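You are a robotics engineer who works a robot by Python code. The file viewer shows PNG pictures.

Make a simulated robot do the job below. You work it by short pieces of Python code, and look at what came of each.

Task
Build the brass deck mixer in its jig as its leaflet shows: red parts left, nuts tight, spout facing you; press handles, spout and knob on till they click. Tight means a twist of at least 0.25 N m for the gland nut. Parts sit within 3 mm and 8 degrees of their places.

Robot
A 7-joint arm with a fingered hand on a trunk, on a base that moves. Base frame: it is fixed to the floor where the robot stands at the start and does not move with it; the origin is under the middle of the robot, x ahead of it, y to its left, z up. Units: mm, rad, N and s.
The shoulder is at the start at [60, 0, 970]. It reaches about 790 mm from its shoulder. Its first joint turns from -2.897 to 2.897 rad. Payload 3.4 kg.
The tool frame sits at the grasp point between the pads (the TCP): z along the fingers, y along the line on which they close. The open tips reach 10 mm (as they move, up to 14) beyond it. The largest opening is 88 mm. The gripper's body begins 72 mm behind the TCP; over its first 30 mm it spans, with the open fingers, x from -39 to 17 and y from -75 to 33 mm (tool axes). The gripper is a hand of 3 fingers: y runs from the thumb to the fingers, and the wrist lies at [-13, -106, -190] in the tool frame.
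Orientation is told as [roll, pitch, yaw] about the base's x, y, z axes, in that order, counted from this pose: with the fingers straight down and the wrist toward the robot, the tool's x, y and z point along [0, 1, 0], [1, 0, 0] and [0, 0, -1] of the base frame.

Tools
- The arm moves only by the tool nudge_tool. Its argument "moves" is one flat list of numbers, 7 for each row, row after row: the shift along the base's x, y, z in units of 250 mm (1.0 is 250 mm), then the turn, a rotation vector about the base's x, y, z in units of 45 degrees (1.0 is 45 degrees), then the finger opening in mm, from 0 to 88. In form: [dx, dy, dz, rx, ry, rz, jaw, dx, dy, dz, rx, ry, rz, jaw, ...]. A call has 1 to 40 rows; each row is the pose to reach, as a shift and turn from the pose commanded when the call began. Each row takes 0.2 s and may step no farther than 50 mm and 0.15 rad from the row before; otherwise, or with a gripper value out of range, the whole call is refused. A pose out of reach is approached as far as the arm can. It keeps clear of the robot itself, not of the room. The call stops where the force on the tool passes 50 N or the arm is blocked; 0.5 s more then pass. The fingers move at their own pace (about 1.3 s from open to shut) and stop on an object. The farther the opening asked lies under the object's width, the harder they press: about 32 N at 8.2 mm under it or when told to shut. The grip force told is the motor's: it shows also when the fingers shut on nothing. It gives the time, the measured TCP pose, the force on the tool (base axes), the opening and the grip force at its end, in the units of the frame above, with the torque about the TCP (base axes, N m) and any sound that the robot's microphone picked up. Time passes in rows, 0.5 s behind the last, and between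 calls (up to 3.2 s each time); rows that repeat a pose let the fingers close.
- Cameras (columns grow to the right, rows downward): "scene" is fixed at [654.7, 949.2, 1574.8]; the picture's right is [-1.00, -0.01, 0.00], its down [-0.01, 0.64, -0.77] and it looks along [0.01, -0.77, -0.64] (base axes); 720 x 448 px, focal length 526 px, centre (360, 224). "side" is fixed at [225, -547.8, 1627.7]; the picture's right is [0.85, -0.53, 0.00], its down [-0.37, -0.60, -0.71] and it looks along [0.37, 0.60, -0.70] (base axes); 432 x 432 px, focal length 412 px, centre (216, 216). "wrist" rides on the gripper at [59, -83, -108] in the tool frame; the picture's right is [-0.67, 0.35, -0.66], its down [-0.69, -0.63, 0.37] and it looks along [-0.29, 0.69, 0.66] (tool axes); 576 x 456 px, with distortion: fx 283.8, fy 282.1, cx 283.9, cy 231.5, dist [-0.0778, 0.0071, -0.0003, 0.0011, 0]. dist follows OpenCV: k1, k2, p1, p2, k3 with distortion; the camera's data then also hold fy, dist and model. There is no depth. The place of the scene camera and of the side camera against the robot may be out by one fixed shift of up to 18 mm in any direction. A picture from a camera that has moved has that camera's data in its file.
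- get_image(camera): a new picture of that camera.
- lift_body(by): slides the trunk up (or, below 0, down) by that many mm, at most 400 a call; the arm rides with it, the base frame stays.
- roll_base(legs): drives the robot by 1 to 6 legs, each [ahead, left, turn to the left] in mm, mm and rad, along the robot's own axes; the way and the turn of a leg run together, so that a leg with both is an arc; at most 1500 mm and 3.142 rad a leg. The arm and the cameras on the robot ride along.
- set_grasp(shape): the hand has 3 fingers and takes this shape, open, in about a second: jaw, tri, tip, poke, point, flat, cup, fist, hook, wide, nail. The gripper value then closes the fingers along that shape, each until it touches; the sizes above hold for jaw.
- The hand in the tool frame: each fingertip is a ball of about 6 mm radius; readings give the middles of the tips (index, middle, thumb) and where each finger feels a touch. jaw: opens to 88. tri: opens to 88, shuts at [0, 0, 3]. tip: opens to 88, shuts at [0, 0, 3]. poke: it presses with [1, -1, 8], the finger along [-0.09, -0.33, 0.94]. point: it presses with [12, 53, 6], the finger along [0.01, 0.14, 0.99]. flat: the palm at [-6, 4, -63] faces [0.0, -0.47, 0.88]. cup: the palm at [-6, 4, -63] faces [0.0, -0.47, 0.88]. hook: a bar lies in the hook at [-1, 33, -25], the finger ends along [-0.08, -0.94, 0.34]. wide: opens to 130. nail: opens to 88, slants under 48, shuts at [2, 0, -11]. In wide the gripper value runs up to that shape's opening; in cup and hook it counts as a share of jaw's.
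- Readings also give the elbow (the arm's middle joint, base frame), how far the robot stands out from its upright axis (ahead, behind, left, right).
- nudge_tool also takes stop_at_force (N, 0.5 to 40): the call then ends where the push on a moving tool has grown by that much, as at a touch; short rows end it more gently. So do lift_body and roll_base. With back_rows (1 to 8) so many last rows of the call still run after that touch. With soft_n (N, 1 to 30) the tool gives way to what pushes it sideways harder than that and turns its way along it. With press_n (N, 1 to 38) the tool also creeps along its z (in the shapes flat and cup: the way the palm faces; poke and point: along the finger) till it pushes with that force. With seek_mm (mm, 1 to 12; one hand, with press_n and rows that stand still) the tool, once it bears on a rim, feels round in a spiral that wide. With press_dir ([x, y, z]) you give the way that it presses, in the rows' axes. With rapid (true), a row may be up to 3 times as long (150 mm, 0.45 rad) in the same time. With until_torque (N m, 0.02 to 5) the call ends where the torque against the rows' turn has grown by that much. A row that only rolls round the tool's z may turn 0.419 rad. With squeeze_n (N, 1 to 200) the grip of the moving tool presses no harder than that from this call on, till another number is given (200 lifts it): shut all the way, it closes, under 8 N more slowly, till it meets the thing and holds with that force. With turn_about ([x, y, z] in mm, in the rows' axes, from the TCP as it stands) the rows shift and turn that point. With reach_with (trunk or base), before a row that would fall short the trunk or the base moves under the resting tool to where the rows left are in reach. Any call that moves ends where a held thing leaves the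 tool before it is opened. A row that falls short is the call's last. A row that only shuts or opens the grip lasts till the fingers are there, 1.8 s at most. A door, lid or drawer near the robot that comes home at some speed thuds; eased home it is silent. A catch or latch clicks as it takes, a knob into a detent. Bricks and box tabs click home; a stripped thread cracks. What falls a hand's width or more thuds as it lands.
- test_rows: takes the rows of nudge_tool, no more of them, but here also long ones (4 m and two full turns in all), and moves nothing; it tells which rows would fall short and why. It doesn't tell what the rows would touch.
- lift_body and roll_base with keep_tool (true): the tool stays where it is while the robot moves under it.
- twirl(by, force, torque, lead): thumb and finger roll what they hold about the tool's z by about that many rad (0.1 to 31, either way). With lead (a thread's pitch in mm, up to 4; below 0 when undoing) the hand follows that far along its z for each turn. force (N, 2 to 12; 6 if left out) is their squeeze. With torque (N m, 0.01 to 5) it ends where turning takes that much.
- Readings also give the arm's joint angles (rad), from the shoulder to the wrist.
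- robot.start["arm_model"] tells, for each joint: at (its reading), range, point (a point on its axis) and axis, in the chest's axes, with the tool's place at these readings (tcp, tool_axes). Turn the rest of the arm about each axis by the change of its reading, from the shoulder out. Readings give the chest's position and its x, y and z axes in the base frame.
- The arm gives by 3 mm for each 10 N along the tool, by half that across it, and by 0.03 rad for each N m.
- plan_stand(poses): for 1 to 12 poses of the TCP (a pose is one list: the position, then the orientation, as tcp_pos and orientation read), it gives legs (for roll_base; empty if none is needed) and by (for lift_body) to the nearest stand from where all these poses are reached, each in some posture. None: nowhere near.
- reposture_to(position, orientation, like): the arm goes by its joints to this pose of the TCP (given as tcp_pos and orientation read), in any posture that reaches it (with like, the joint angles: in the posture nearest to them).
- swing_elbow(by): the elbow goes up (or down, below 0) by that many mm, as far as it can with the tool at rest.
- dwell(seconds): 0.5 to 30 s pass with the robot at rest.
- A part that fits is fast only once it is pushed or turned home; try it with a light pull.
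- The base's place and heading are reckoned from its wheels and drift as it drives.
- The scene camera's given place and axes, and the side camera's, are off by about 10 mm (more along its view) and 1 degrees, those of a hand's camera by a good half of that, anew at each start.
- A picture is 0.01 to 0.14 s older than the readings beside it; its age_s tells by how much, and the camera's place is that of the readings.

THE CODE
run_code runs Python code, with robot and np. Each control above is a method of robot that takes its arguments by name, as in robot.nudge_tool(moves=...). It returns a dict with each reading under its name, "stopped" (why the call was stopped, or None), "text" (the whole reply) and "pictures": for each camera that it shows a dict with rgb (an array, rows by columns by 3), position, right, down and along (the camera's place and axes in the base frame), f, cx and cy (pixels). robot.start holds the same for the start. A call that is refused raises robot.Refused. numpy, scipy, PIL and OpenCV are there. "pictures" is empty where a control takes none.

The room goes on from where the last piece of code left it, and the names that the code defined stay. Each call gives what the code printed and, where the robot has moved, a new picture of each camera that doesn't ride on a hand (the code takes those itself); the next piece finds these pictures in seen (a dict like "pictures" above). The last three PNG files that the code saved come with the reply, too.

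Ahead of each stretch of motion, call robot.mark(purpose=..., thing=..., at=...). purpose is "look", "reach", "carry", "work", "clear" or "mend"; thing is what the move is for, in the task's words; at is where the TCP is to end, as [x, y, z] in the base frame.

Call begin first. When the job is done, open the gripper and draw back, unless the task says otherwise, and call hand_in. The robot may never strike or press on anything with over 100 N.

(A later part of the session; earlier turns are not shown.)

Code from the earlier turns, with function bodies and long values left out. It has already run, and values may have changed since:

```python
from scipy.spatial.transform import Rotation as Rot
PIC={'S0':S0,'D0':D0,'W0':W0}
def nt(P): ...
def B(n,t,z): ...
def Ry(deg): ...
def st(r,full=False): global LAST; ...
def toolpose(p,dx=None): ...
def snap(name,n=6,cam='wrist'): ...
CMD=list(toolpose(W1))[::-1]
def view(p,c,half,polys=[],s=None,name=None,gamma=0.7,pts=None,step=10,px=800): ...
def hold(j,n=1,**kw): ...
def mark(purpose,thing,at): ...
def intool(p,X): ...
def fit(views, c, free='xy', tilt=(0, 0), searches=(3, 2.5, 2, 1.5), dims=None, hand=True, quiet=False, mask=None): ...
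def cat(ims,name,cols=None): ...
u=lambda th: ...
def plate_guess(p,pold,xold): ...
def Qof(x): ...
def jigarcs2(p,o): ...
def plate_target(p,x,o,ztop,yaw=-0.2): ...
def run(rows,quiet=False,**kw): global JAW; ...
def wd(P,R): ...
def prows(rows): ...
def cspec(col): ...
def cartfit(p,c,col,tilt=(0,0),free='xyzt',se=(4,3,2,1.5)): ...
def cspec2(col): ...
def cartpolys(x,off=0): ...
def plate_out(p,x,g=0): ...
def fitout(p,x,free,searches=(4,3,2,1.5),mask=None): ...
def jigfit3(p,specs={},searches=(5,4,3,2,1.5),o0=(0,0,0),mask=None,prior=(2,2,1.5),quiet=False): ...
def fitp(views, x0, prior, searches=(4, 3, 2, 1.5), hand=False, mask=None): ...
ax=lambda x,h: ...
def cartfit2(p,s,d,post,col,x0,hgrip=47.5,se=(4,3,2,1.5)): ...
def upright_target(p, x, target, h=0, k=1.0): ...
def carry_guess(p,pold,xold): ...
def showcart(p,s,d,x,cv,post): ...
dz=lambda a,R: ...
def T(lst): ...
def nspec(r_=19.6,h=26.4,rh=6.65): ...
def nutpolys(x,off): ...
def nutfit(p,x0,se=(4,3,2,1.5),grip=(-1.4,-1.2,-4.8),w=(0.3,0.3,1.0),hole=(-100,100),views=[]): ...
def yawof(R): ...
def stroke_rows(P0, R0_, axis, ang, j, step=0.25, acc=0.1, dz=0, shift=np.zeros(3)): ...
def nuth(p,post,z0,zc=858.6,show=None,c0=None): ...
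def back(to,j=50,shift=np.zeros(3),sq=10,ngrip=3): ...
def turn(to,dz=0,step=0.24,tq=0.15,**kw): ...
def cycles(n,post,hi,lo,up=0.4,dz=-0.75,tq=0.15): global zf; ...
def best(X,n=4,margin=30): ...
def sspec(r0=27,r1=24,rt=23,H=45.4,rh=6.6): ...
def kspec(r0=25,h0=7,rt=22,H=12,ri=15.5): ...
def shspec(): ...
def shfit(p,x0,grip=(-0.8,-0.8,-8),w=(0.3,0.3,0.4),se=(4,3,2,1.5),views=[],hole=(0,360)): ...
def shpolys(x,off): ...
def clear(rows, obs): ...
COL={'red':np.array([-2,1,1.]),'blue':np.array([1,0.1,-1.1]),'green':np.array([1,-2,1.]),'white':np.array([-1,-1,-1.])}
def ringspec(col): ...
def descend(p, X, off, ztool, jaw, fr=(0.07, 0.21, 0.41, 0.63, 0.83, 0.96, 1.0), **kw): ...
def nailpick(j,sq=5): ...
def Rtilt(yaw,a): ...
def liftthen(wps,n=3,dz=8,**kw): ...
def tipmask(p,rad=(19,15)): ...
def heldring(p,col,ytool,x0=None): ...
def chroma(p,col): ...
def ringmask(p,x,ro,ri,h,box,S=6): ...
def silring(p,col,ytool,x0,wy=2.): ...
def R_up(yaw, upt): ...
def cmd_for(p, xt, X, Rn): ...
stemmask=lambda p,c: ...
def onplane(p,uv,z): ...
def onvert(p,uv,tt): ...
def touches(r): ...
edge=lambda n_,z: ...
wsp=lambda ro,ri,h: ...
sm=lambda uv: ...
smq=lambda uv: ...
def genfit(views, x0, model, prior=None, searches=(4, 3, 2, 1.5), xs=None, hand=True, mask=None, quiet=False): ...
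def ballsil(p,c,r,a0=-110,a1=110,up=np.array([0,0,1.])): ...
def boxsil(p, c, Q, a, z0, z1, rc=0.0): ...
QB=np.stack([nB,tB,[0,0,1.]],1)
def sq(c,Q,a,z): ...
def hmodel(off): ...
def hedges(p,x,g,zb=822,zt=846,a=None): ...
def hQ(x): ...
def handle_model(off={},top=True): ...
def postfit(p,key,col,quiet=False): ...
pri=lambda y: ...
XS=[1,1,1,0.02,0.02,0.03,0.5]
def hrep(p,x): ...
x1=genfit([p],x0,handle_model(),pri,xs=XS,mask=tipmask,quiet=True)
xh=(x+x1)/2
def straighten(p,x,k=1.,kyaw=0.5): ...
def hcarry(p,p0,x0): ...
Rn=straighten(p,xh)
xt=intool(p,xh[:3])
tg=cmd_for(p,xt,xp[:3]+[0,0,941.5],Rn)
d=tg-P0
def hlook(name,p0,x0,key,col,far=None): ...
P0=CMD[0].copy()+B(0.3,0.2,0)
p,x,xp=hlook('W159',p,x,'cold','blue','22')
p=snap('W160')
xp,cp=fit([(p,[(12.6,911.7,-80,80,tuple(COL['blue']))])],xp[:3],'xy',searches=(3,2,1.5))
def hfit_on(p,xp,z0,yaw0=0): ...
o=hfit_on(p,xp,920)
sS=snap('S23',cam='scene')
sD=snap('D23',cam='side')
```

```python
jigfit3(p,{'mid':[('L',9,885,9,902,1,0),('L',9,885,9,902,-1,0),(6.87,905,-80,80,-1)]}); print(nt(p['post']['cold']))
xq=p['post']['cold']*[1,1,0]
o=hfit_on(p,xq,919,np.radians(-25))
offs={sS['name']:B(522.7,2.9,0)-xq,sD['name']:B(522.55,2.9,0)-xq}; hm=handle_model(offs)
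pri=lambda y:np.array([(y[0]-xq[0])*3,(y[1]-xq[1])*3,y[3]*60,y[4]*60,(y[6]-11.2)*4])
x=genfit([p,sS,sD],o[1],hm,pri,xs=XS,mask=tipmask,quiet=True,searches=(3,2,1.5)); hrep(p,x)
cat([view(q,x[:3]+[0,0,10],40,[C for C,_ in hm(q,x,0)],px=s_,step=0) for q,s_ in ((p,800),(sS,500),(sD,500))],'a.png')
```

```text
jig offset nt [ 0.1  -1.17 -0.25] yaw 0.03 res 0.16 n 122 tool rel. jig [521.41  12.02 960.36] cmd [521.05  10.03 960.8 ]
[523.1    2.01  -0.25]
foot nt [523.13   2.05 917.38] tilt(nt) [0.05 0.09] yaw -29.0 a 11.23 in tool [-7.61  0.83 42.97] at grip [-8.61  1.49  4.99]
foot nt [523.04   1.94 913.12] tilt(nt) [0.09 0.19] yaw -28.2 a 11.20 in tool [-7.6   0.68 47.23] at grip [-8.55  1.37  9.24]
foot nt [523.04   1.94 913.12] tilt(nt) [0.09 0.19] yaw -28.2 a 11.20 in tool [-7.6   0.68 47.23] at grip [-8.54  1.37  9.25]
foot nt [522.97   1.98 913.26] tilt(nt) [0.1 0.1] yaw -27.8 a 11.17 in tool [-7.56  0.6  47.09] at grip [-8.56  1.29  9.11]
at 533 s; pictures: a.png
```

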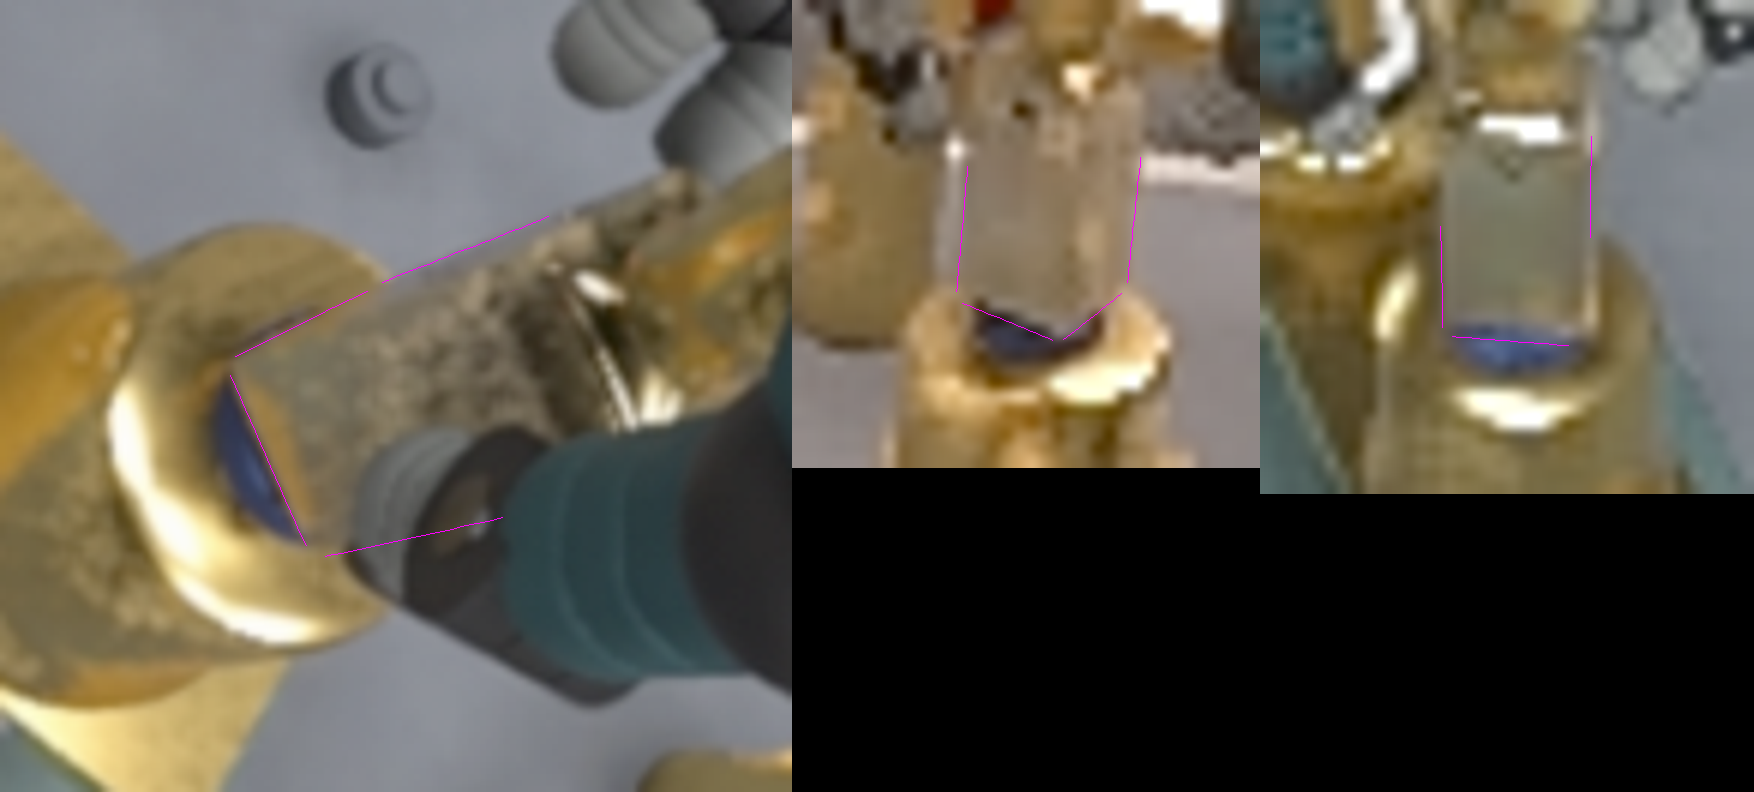

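```python
C0=B(523.1,2.2,0); Rq=Ry(-28.5)
tg=C0+[0,0,956]-Rq@np.array([-1.8,0.,0]); P0=CMD[0].copy(); Ra=CMD[1].copy()
# the true command lies on the stopped row's line
from scipy.spatial.transform import Slerp
sl=Slerp([0,1],Rot.from_matrix([Ra,Rq]))
d=tg-np.array(LAST['tcp_pos'])
r=run([(P0+d*min(1,f*1.5),sl(f).as_matrix(),40) for f in (0.22,0.5,0.78,1.0)])
p=snap('W161')
o=hfit_on(p,C0,918,np.radians(-28))
jigfit3(p,{'mid':[('L',9,885,9,902,1,0),('L',9,885,9,902,-1,0),(6.87,905,-80,80,-1)]}); print(nt(p['post']['cold']),intool(p,p['post']['cold']+[0,0,953]))
cat([view(p,o[0][:3]+[0,0,15],40,[C for C,_ in handle_model()(p,y,0)],px=600,step=0) for y in o],'a.png')
```

```text
t=534.1 pos=[516.8 -91.9 958.2] nt=[524.9   0.4] ori=[  0.2  -0.1 -28.8] F=[-0.9, -0.2, 0.0] T=[-0.02, -0.01, -0.02] gap=39.7 ff=0.1 tips [[5.2, 25.7, 3.5], [-8.6, 26.1, 2.6], [0.1, -25.8, 1.4]] | joints allow a turn about the tool's z of: [2.269, -2.793] | stopped: None
   cmd nt [522.67   3.04 956.3 ] err [ 1.73 -3.03  1.9 ] rows 4 q [1.688, -0.853, 0.723, 2.215, 0.829, 1.051, -0.52] chest z 909.3
foot nt [522.97   2.16 915.2 ] tilt(nt) [0.27 0.29] yaw -26.3 a 11.33 in tool [ 0.03 -2.16 42.77] at grip [ 0.37 -2.01  4.77]
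foot nt [522.96   2.16 915.23] tilt(nt) [0.28 0.3 ] yaw -26.4 a 11.33 in tool [ 0.02 -2.17 42.74] at grip [ 0.37 -2.01  4.74]
foot nt [522.97   2.16 915.16] tilt(nt) [0.25 0.28] yaw -26.2 a 11.32 in tool [ 0.03 -2.16 42.81] at grip [ 0.35 -2.01  4.81]
jig offset nt [ 1.   -1.36 -0.28] yaw 0.23 res 0.20 n 115 tool rel. jig [523.71   2.42 958.25] cmd [522.67   3.04 956.3 ]
[524.31   1.82  -0.28] [ 0.45 -0.72  5.25]
at 534 s; pictures: scene, side, a.png
```

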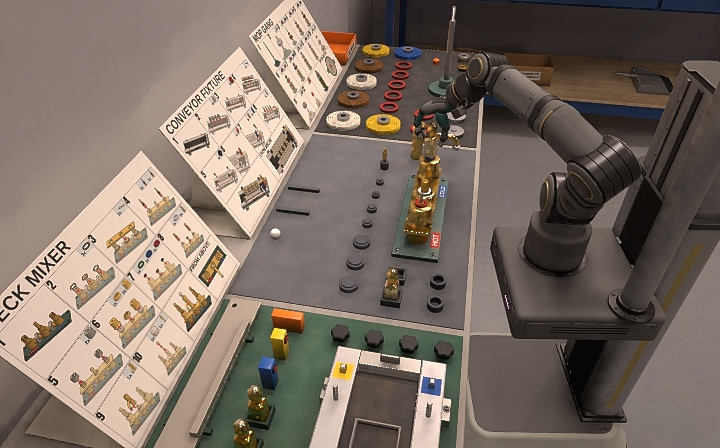

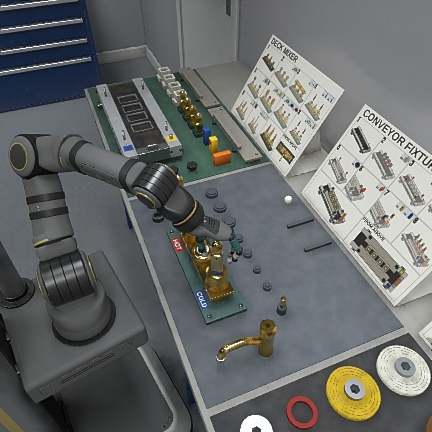

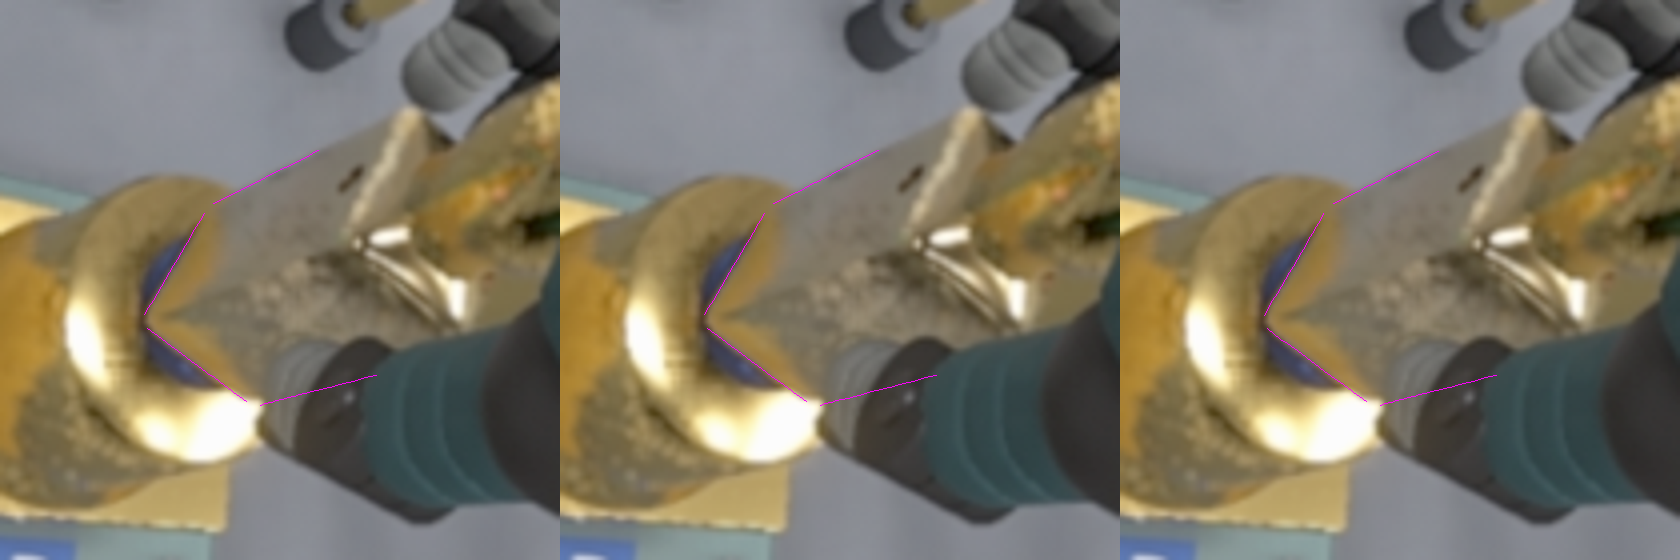

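```python
CMD[0]=CMD[0]+Rq[:,0]*2.0-Rq[:,1]*0.5+[0,0,-1.5]
r=run([(CMD[0].copy(),Rq,36),(CMD[0].copy(),Rq,0)],squeeze_n=10)
p=snap('W162'); jigfit3(p,{'mid':[('L',9,885,9,902,1,0),('L',9,885,9,902,-1,0),(6.87,905,-80,80,-1)]}); print(intool(p,p['post']['cold']+[0,0,953]))
o=hfit_on(p,p['post']['cold']*[1,1,0],918,np.radians(-28))
cat([view(p,o[0][:3]+[0,0,15],40,[C for C,_ in handle_model()(p,y,0)],px=600,step=0) for y in o[:1]],'a.png')
```

```text
t=536.0 pos=[516.8 -91.9 958.1] nt=[524.9   0.4] ori=[  0.2  -0.1 -28.8] F=[0.7, -0.5, -0.7] T=[0.0, 0.0, -0.04] gap=19.9 ff=10.0 tips [[4.5, 13.4, 4.0], [-10.1, 15.3, 3.3], [-0.4, -19.2, 1.9]] | mean force: [0.45, -0.25, 0.19] ; touch: [[4.9, 9.9, 4.0], [-9.8, 10.6, 3.5], [-0.3, -14.9, 2.1]] ; joints allow a turn about the tool's z of: [2.269, -2.793] | stopped: None
   cmd nt [523.18   5.04 954.8 ] err [ 0.87 -4.91  3.3 ] rows 2 q [1.688, -0.853, 0.723, 2.217, 0.829, 1.049, -0.522] chest z 909.3
jig offset nt [ 1.   -1.29 -0.23] yaw 0.20 res 0.22 n 120 tool rel. jig [523.76   2.35 958.07] cmd [523.18   5.04 954.8 ]
[ 0.48 -0.83  5.07]
foot nt [524.2    1.81 916.38] tilt(nt) [-0.36 -0.26] yaw -29.3 a 11.04 in tool [ 0.32 -0.96 41.47] at grip [ 0.12 -0.98  3.47]
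foot nt [524.17   1.8  916.28] tilt(nt) [-0.32 -0.26] yaw -29.4 a 11.06 in tool [ 0.29 -0.98 41.57] at grip [ 0.11 -0.98  3.57]
foot nt [523.86   1.68 911.63] tilt(nt) [-0.53 -0.21] yaw -26.9 a 11.21 in tool [ 0.02 -1.21 46.22] at grip [-0.2  -1.34  8.22]
at 536 s; pictures: scene, side, a.png
```

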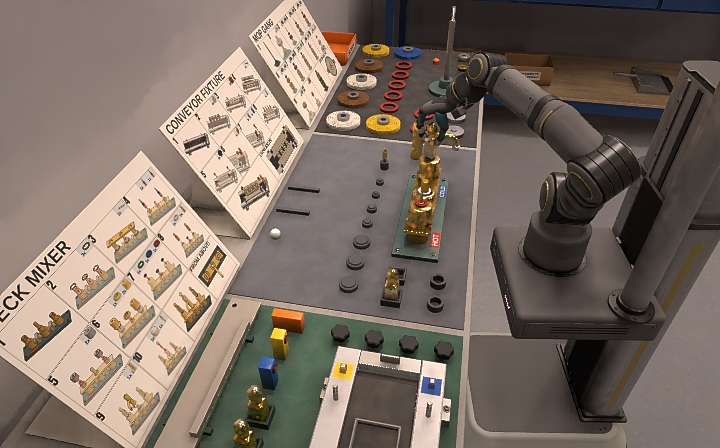

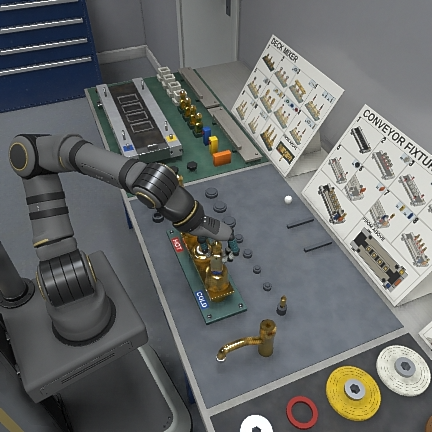

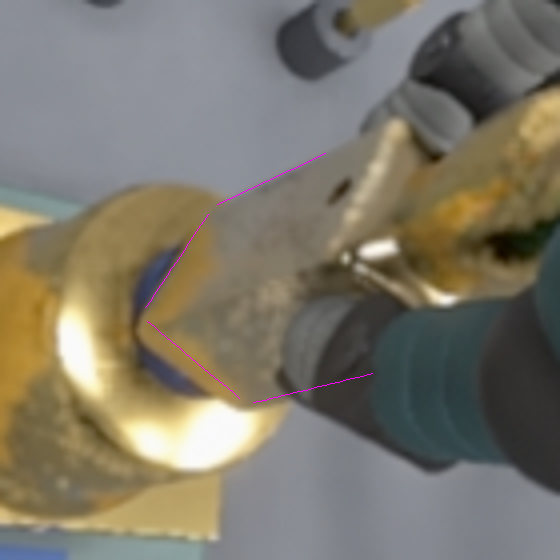

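```python
CMD[0]=np.array(LAST['tcp_pos']); P0=CMD[0].copy()
axp=P0+Rq@np.array([0.3,-1.5,0])
rows=[]
for f in (0.2,0.48,0.77,1.0):
    Rf=Ry(-28.5+29.0*f); rows.append((axp-Rf@np.array([0.3-1.3*min(1,2*f),-1.5+0.7*f,0]),Rf,0))
mark('work','handle',rows[-1][0])
r=run(rows)
p=snap('W163'); jigfit3(p,{'mid':[('L',9,885,9,902,1,0),('L',9,885,9,902,-1,0),(6.87,905,-80,80,-1)]}); print(intool(p,p['post']['cold']+[0,0,953]))
o=hfit_on(p,p['post']['cold']*[1,1,0],918,0)
sS=snap('S24',cam='scene'); sD=snap('D24',cam='side')
cat([view(p,o[0][:3]+[0,0,15],40,[C for C,_ in handle_model()(p,o[0],0)],px=700,step=0),view(sS,o[1][:3],45,px=500,step=0),view(sD,o[1][:3],45,px=500,step=0)],'a.png')
```

```text
t=537.4 pos=[516.7 -90.1 957.3] nt=[524.5   2.1] ori=[ 0.  -0.3  0.4] F=[1.5, -1.1, 0.7] T=[-0.02, -0.07, 0.01] gap=19.7 ff=9.8 tips [[6.4, 12.8, 4.6], [-10.1, 15.3, 3.3], [-0.4, -19.2, 1.9]] | touch: [[4.9, 9.6, 4.5], [-9.7, 11.1, 2.9], [-0.3, -14.8, 1.8]] ; joints allow a turn about the tool's z of: [2.793, -2.269] | stopped: None
   cmd nt [524.52   2.35 958.1 ] err [-0.07 -0.22 -0.8 ] rows 4 q [1.536, -0.6, 0.576, 2.18, 0.871, 1.11, -1.056] chest z 909.4
jig offset nt [ 0.6  -0.64 -0.03] yaw 0.08 res 0.14 n 122 tool rel. jig [523.88   4.05 957.37] cmd [524.52   2.35 958.1 ]
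[-0.86 -0.84  4.36]
foot nt [523.69   2.58 916.03] tilt(nt) [0.09 0.15] yaw 0.9 a 11.25 in tool [-0.77 -1.07 41.3 ] at grip [-0.73 -0.76  3.3 ]
foot nt [523.63   2.5  915.81] tilt(nt) [0.06 0.14] yaw 2.0 a 11.26 in tool [-0.85 -1.13 41.53] at grip [-0.81 -0.84  3.53]
foot nt [523.54   2.37 912.  ] tilt(nt) [-0.05 -0.01] yaw 4.3 a 11.27 in tool [-0.97 -1.25 45.33] at grip [-1.03 -1.03  7.34]
at 537 s; pictures: scene, side, a.png
```

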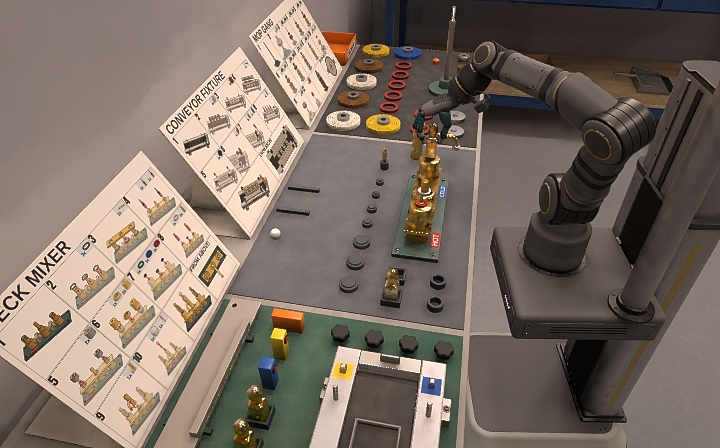

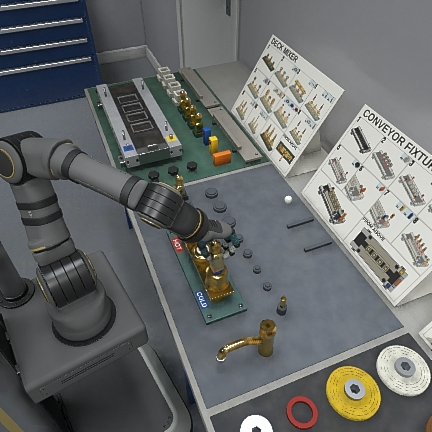

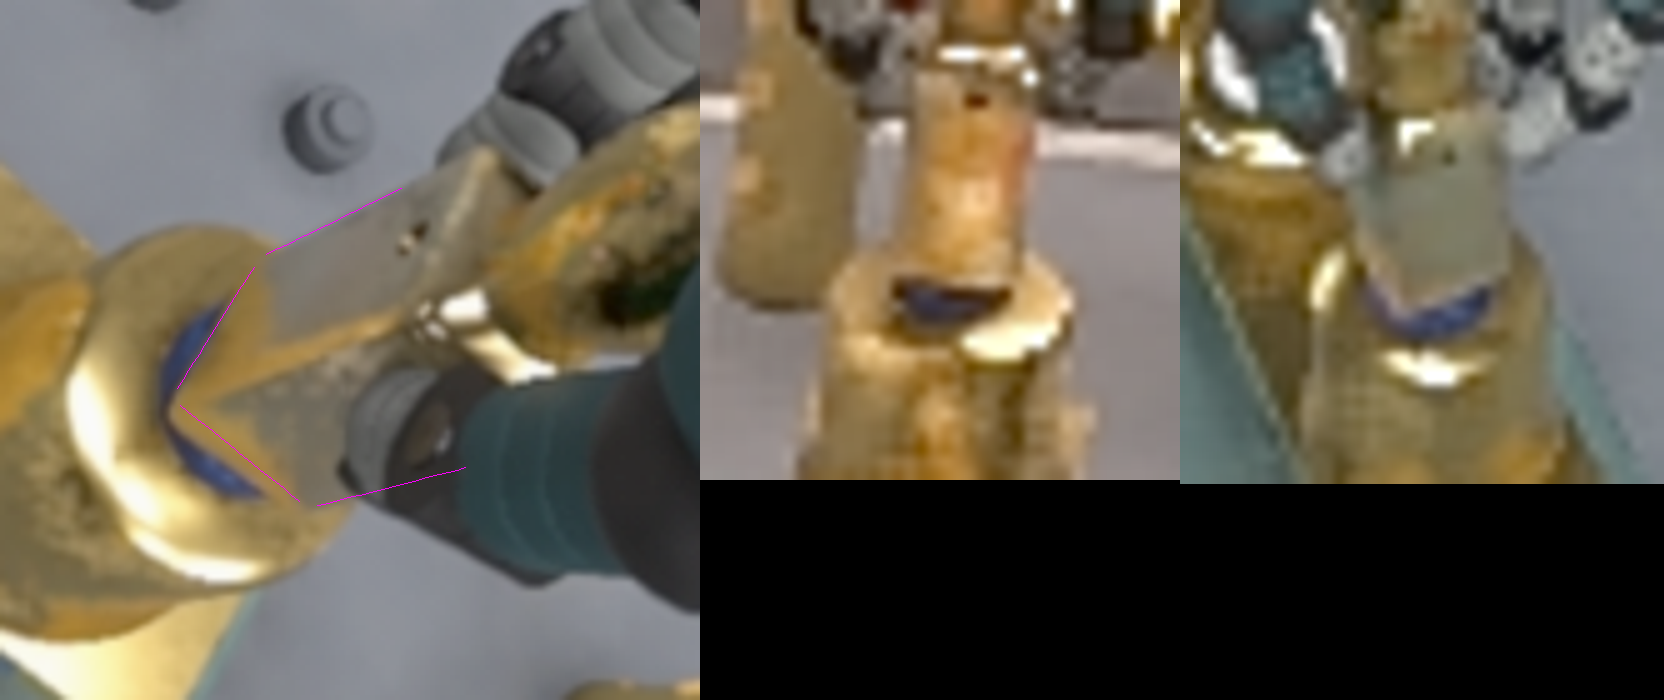

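```python
r=run([(CMD[0]+B(-0.4,0.3,0),CMD[1],0)]*2,squeeze_n=26)
p=snap('W164'); jigfit3(p,{'mid':[('L',9,885,9,902,1,0),('L',9,885,9,902,-1,0),(6.87,905,-80,80,-1)]})
sS=snap('S25',cam='scene'); sD=snap('D25',cam='side')
def handle_model2(off={},ztop=46.0):
    m0=handle_model(off)
    def m(p,x,g):
        L=m0(p,x,g); nb=len(L)-2
        # the foot's edges are taken against the coloured ring only
        return L[:2]+[(C[3:13],COLH) for C,_ in L[2:]]
    return m
COLH=tuple(-COL['blue'])
xq=p['post']['cold']*[1,1,0]
offs={sS['name']:B(522.7,2.9,0)-xq,sD['name']:B(522.55,2.9,0)-xq}; hm=handle_model2(offs)
pri=lambda y:np.array([(y[0]-xq[0])*3,(y[1]-xq[1])*3,y[3]*60,y[4]*60,(y[6]-11.2)*4])
g=np.array([xq[0],xq[1],915,0,0,0.03,11.2])
x=genfit([p],g,hm,pri,xs=XS,mask=tipmask,quiet=True,searches=(3,2,1.5)); hrep(p,x)
x=genfit([p,sS,sD],x,hm,pri,xs=XS,mask=tipmask,quiet=True,searches=(3,2,1.5)); hrep(p,x)
cat([view(q,x[:3]+[0,0,10],36,[C for C,_ in hm(q,x,0)],px=s_,step=0) for q,s_ in ((p,800),(sS,500),(sD,500))],'a.png')
```

```text
t=538.2 pos=[516.6 -90.1 957.2] nt=[524.4   2.1] ori=[ 0.  -0.3  0.4] F=[0.2, -0.4, -0.5] T=[-0.04, -0.06, 0.03] gap=16.3 ff=25.9 tips [[6.4, 12.8, 4.6], [-9.0, 15.3, 3.2], [0.0, -18.1, 2.2]] | touch: [[6.9, 9.7, 4.0], [-8.9, 11.5, 2.4], [0.0, -14.1, 2.1]] ; joints allow a turn about the tool's z of: [2.793, -2.269] | stopped: None
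   cmd nt [524.12   2.65 958.1 ] err [ 0.17 -0.59 -0.9 ] rows 2 q [1.536, -0.6, 0.576, 2.182, 0.871, 1.11, -1.056] chest z 909.4
jig offset nt [ 4.29  0.67 -7.12] yaw 0.05 res 0.26 n 137 tool rel. jig [520.12   2.71 964.4 ] cmd [524.12   2.65 958.1 ]
foot nt [527.31   3.82 920.83] tilt(nt) [-0.07 -0.15] yaw -3.5 a 11.18 in tool [ 0.48  2.67 36.47] at grip [ 0.32  2.87 -1.53]
foot nt [527.18   3.54 917.48] tilt(nt) [-0.27 -0.54] yaw -0.1 a 11.39 in tool [ 0.2   2.52 39.82] at grip [-0.21  2.58  1.82]
at 538 s; pictures: scene, side, a.png
```

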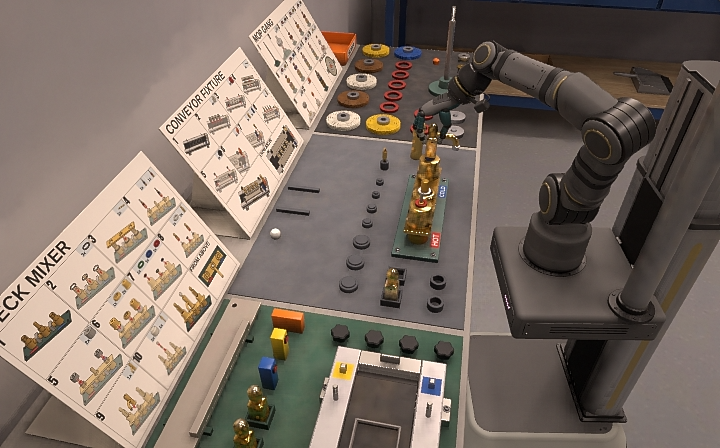

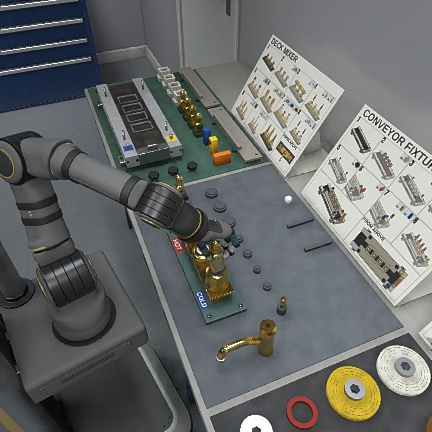

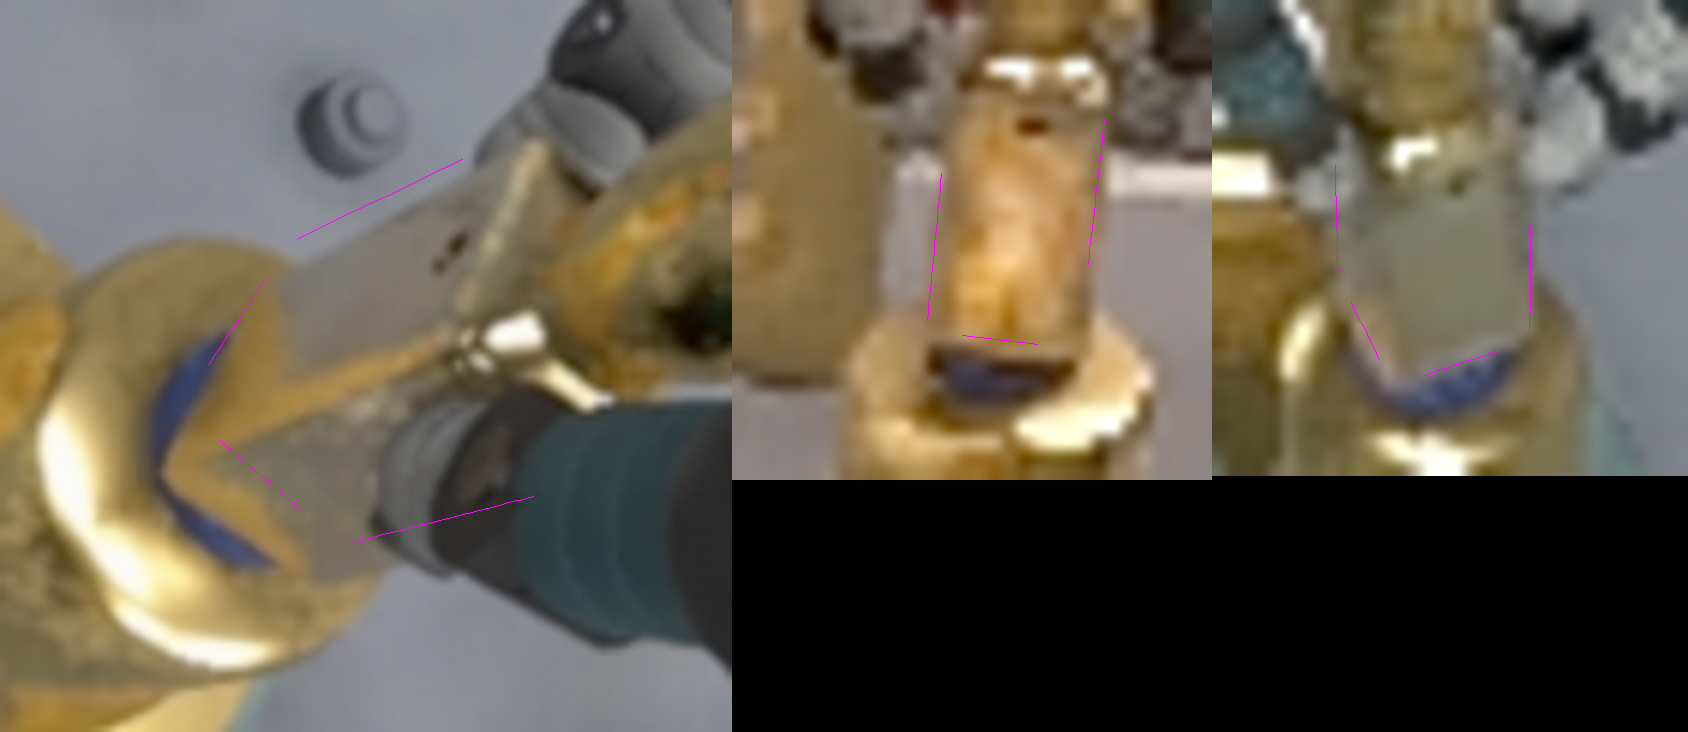

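```python
MIDS={'mid':[('L',9,885,9,902,1,0),('L',9,885,9,902,-1,0),(6.87,905,-80,80,-1)]}
jigfit3(p,MIDS,searches=(2,1.5,1.5),o0=PIC['W163']['o'])
xq=p['post']['cold']*[1,1,0]
offs={sS['name']:B(522.7,2.9,0)-xq,sD['name']:B(522.55,2.9,0)-xq}; hm=handle_model2(offs)
pri=lambda y:np.array([(y[0]-xq[0])*1.5,(y[1]-xq[1])*1.5,y[3]*40,y[4]*40,(y[6]-11.2)*4])
g=np.array([xq[0],xq[1],914.5,0,0,0.07,11.2])
x=genfit([p],g,hm,pri,xs=XS,mask=tipmask,quiet=True,searches=(3,2,1.5)); hrep(p,x)
x=genfit([p,sS,sD],x,hm,pri,xs=XS,mask=tipmask,quiet=True,searches=(3,2,1.5)); hrep(p,x)
cat([view(q,x[:3]+[0,0,10],36,[C for C,_ in hm(q,x,0)]+[(sq(x[:3]+offs.get(q['name'],0),hQ(x),11.2,46),(0,255,255))],px=s_,step=0) for q,s_ in ((p,800),(sS,500),(sD,500))],'a.png')
```

```text
jig offset nt [ 0.69 -0.63 -0.11] yaw 0.08 res 0.13 n 120 tool rel. jig [523.71   4.01 957.39] cmd [524.12   2.65 958.1 ]
foot nt [523.42   2.24 916.31] tilt(nt) [0.36 0.96] yaw 2.5 a 11.34 in tool [-1.07 -1.26 40.96] at grip [-0.5  -0.77  2.97]
foot nt [523.49   2.14 916.03] tilt(nt) [0.4  0.73] yaw 2.9 a 11.43 in tool [-1.16 -1.19 41.24] at grip [-0.74 -0.67  3.25]
at 538 s; pictures: a.png
```

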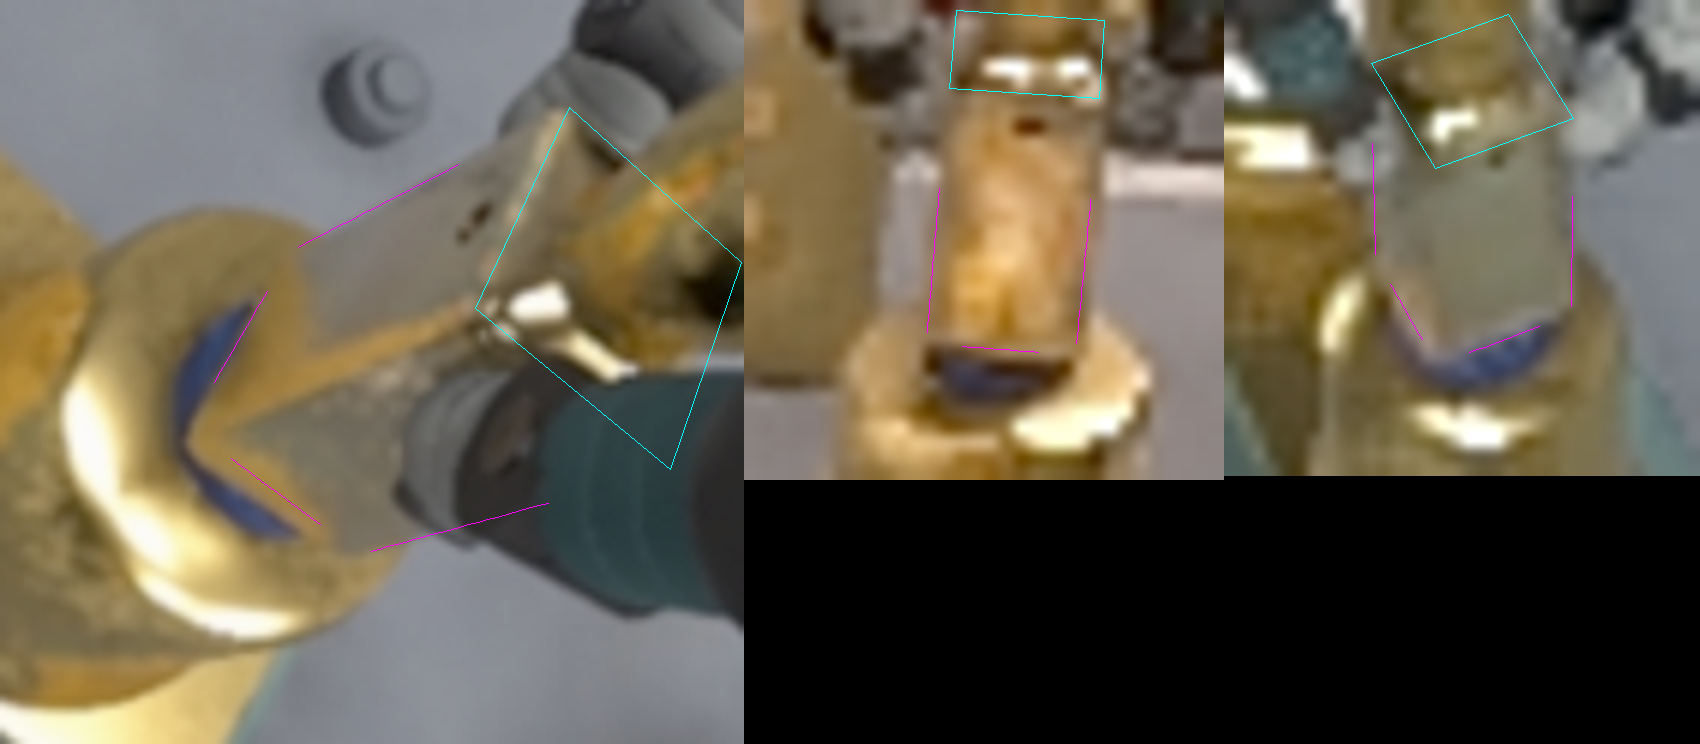

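```python
Rp=Ry(-3.5); P0=CMD[0].copy()
mark('work','handle',P0-[0,0,4])
r=run([(P0,Rp,0)]*9,press_n=22)
print(r['text'])
```

```text
t=540.2 pos=[517.3 -88.7 954.3] nt=[524.8   3.6] ori=[-0.3 -0.8 -3.5] F=[2.3, -1.3, 21.5] T=[-0.03, 0.01, 0.02] gap=16.3 ff=26.1 tips [[6.4, 12.8, 4.6], [-9.0, 15.3, 3.2], [-1.4, -17.5, 1.2]] | mean force: [2.44, -1.41, 19.27] ; touch: [[5.8, 10.4, 3.9], [-9.0, 11.8, 3.5], [-1.6, -14.6, 1.7]] ; joints allow a turn about the tool's z of: [2.793, -2.443] ; heard: snap | stopped: None
   cmd nt [524.84   3.6  954.3 ] err [0. 0. 0.] rows 9 q [1.539, -0.634, 0.592, 2.204, 0.873, 1.073, -0.991] chest z 909.0
time_s: 540.2
tcp_pos: [517.3, -88.7, 954.3]
orientation: [-0.005, -0.014, -0.238]
wrist_force: [2.3, -1.3, 21.5]
mean force: [2.44, -1.41, 19.27]
ft_torque: [-0.03, 0.01, 0.02]
finger_gap: 16.3
finger_force: 26.1
shape: jaw
fingertips: [[6.4, 12.8, 4.6], [-9.0, 15.3, 3.2], [-1.4, -17.5, 1.2]]
touch: [[5.8, 10.4, 3.9], [-9.0, 11.8, 3.5], [-1.6, -14.6, 1.7]]
joint angles: [1.539, -0.634, 0.592, 2.204, 0.873, 1.073, -0.991]
elbow: [249.4, 191.3, 1136.6]
joints allow a turn about the tool's z of: [2.793, -2.443]
trunk travel left (down, up): [-382.0, 208.0]
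robot x, y, heading: [178.3, 59.7, 0.005]
stands out: [386.0, 267.0, 265.0, 264.0]
chest position: [174.6, 62.5, 909.0]
chest axes: [[1.0, 0.003, 0.0014], [-0.003, 1.0, -0.0009], [-0.0014, 0.0009, 1.0]]
heard: snap
at 540 s; pictures: scene, side
```

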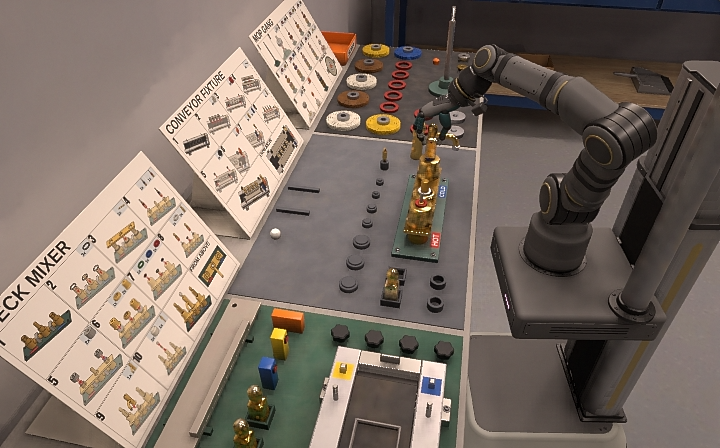

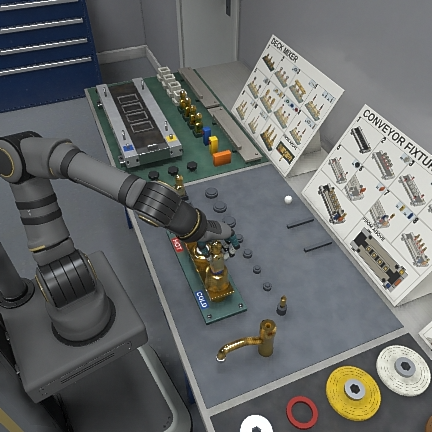

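```python
P0=CMD[0].copy()
r=run([(P0+[0,0,z],Rp,0) for z in (3,6,8.3,8.3,8.3)])
p=snap('W165'); jigfit3(p,MIDS,searches=(2,1.5,1.5),o0=PIC['W163']['o'])
sS=snap('S26',cam='scene'); sD=snap('D26',cam='side')
xq=p['post']['cold']*[1,1,0]
offs={sS['name']:B(522.7,2.9,0)-xq,sD['name']:B(522.55,2.9,0)-xq}; hm=handle_model2(offs)
g=np.array([xq[0],xq[1],913,0,0,0.0,11.2])
x=genfit([p],g,hm,pri,xs=XS,mask=tipmask,quiet=True,searches=(3,2,1.5)); hrep(p,x)
x=genfit([p,sS,sD],x,hm,pri,xs=XS,mask=tipmask,quiet=True,searches=(3,2,1.5)); hrep(p,x)
cat([view(q,x[:3]+[0,0,10],36,[C for C,_ in hm(q,x,0)],px=s_,step=0) for q,s_ in ((p,800),(sS,500),(sD,500))],'a.png')
```

```text
t=541.3 pos=[517.1 -90.1 956.4] nt=[524.9   2.2] ori=[-0.1 -0.3 -3.6] F=[-0.4, -2.1, 3.8] T=[0.0, -0.03, 0.04] gap=15.8 ff=25.3 tips [[6.4, 12.8, 4.6], [-9.0, 15.3, 3.2], [-1.4, -17.5, 1.2]] | mean force: [-0.17, -1.7, 4.34] ; touch: [[4.7, 10.4, 4.6], [-9.0, 12.1, 2.2], [-0.9, -13.7, 1.8]] ; joints allow a turn about the tool's z of: [2.618, -2.443] | stopped: None
   cmd nt [524.84   3.6  962.6 ] err [-0.2 -1.4 -6.2] rows 5 q [1.539, -0.628, 0.59, 2.196, 0.864, 1.082, -0.981] chest z 908.7
jig offset nt [ 0.58 -1.66  0.38] yaw 0.16 res 0.17 n 115 tool rel. jig [524.15   4.51 956.14] cmd [524.84   3.6  962.6 ]
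foot nt [523.36   1.15 912.99] tilt(nt) [0.29 0.55] yaw 6.9 a 11.33 in tool [-1.67 -1.53 43.53] at grip [-1.39 -1.13  5.53]
foot nt [523.42   1.19 914.1 ] tilt(nt) [0.32 0.16] yaw 9.1 a 11.34 in tool [-1.63 -1.46 42.42] at grip [-1.6  -1.02  4.42]
at 541 s; pictures: scene, side, a.png
```

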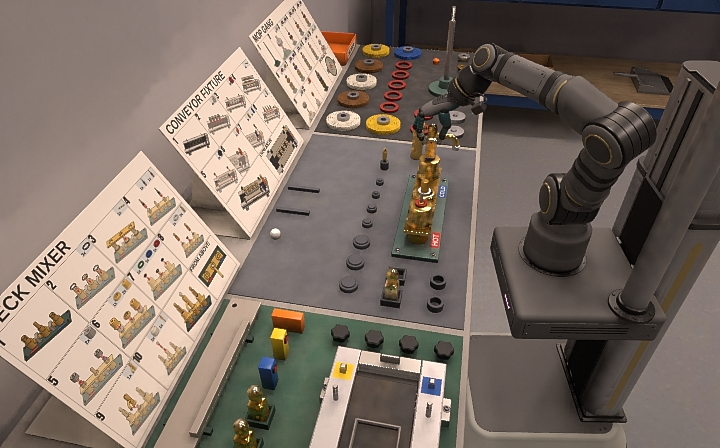

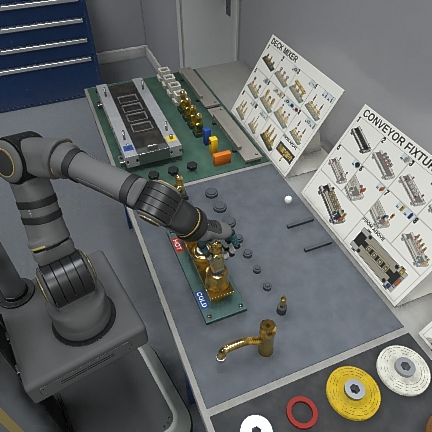

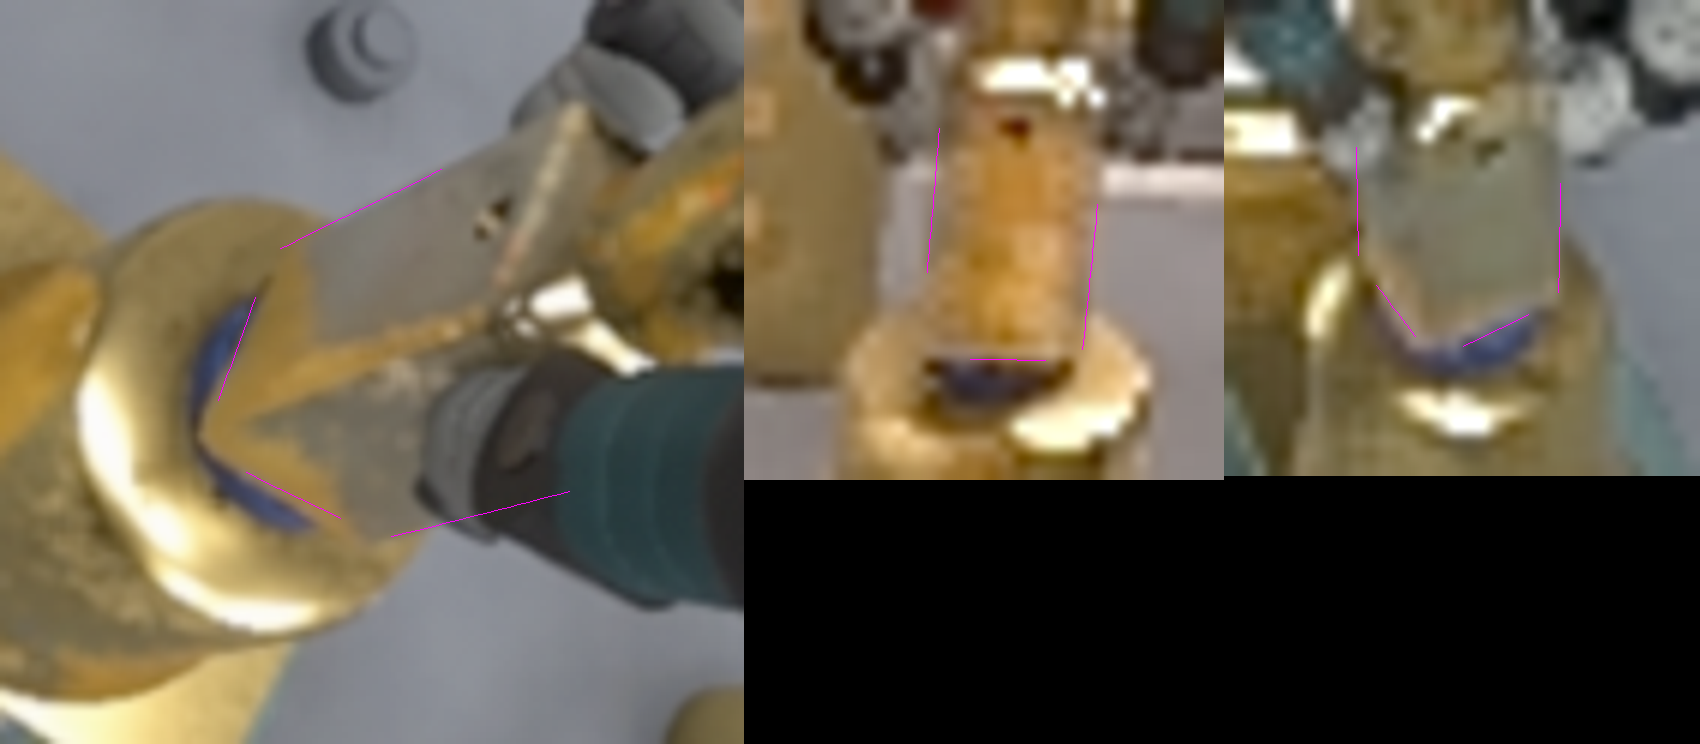

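```python
P0=CMD[0].copy()
r=run([(P0+[0,0,z],Rp,0) for z in (2.5,5,5,5)])
p=snap('W166'); jigfit3(p,MIDS,searches=(2,1.5,1.5),o0=PIC['W165']['o'])
def hcheck(p,key,far,z0=913,yaw0=0.1,fo={'cold':((522.7,2.9),(522.55,2.9))}):
    sS=snap('S'+far,cam='scene'); sD=snap('D'+far,cam='side'); xq=p['post'][key]*[1,1,0]
    offs={sS['name']:B(*fo[key][0],0)-xq,sD['name']:B(*fo[key][1],0)-xq}; hm=handle_model2(offs)
    pri=lambda y:np.array([(y[0]-xq[0])*1.5,(y[1]-xq[1])*1.5,y[3]*40,y[4]*40,(y[6]-11.2)*4])
    g=np.array([xq[0],xq[1],z0,0,0,yaw0,11.2])
    x=genfit([p],g,hm,pri,xs=XS,mask=tipmask,quiet=True,searches=(3,2,1.5)); hrep(p,x)
    y=genfit([sS,sD],x,hm,pri,xs=XS,quiet=True,searches=(3,2,1.5)); hrep(p,y)
    cat([view(q,x[:3]+[0,0,10],36,[C for C,_ in hm(q,z,0)],px=s_,step=0) for q,s_,z in ((p,800,x),(sS,500,y),(sD,500,y))],'a.png'); return x,y
x,y=hcheck(p,'cold','27')
```

```text
t=542.4 pos=[517.4 -90.2 956.6] nt=[525.2   2.1] ori=[ 0.  -0.2 -3.6] F=[2.8, -2.6, -6.1] T=[-0.03, -0.08, 0.06] gap=15.5 ff=26.3 tips [[6.4, 12.8, 4.6], [-9.0, 15.3, 3.2], [-1.4, -17.5, 1.2]] | mean force: [2.84, -2.19, -5.19] ; touch: [[4.7, 11.0, 4.4], [-8.9, 11.7, 2.8], [-1.3, -14.6, 2.1]] ; joints allow a turn about the tool's z of: [2.618, -2.269] | stopped: None
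   cmd nt [524.84   3.6  967.6 ] err [  0.1  -1.5 -11. ] rows 4 q [1.536, -0.63, 0.583, 2.194, 0.86, 1.087, -0.981] chest z 909.5
jig offset nt [ 1.1  -1.19 -0.08] yaw 0.01 res 0.14 n 116 tool rel. jig [523.63   4.33 956.98] cmd [524.84   3.6  967.6 ]
foot nt [523.62   1.52 912.51] tilt(nt) [0.39 0.76] yaw 6.2 a 11.27 in tool [-1.71 -1.2  44.39] at grip [-1.17 -0.81  6.4 ]
foot nt [524.03   2.09 914.42] tilt(nt) [0.19 0.1 ] yaw 11.0 a 11.20 in tool [-1.12 -0.83 42.48] at grip [-1.02 -0.53  4.48]
at 542 s; pictures: scene, side, a.png
```

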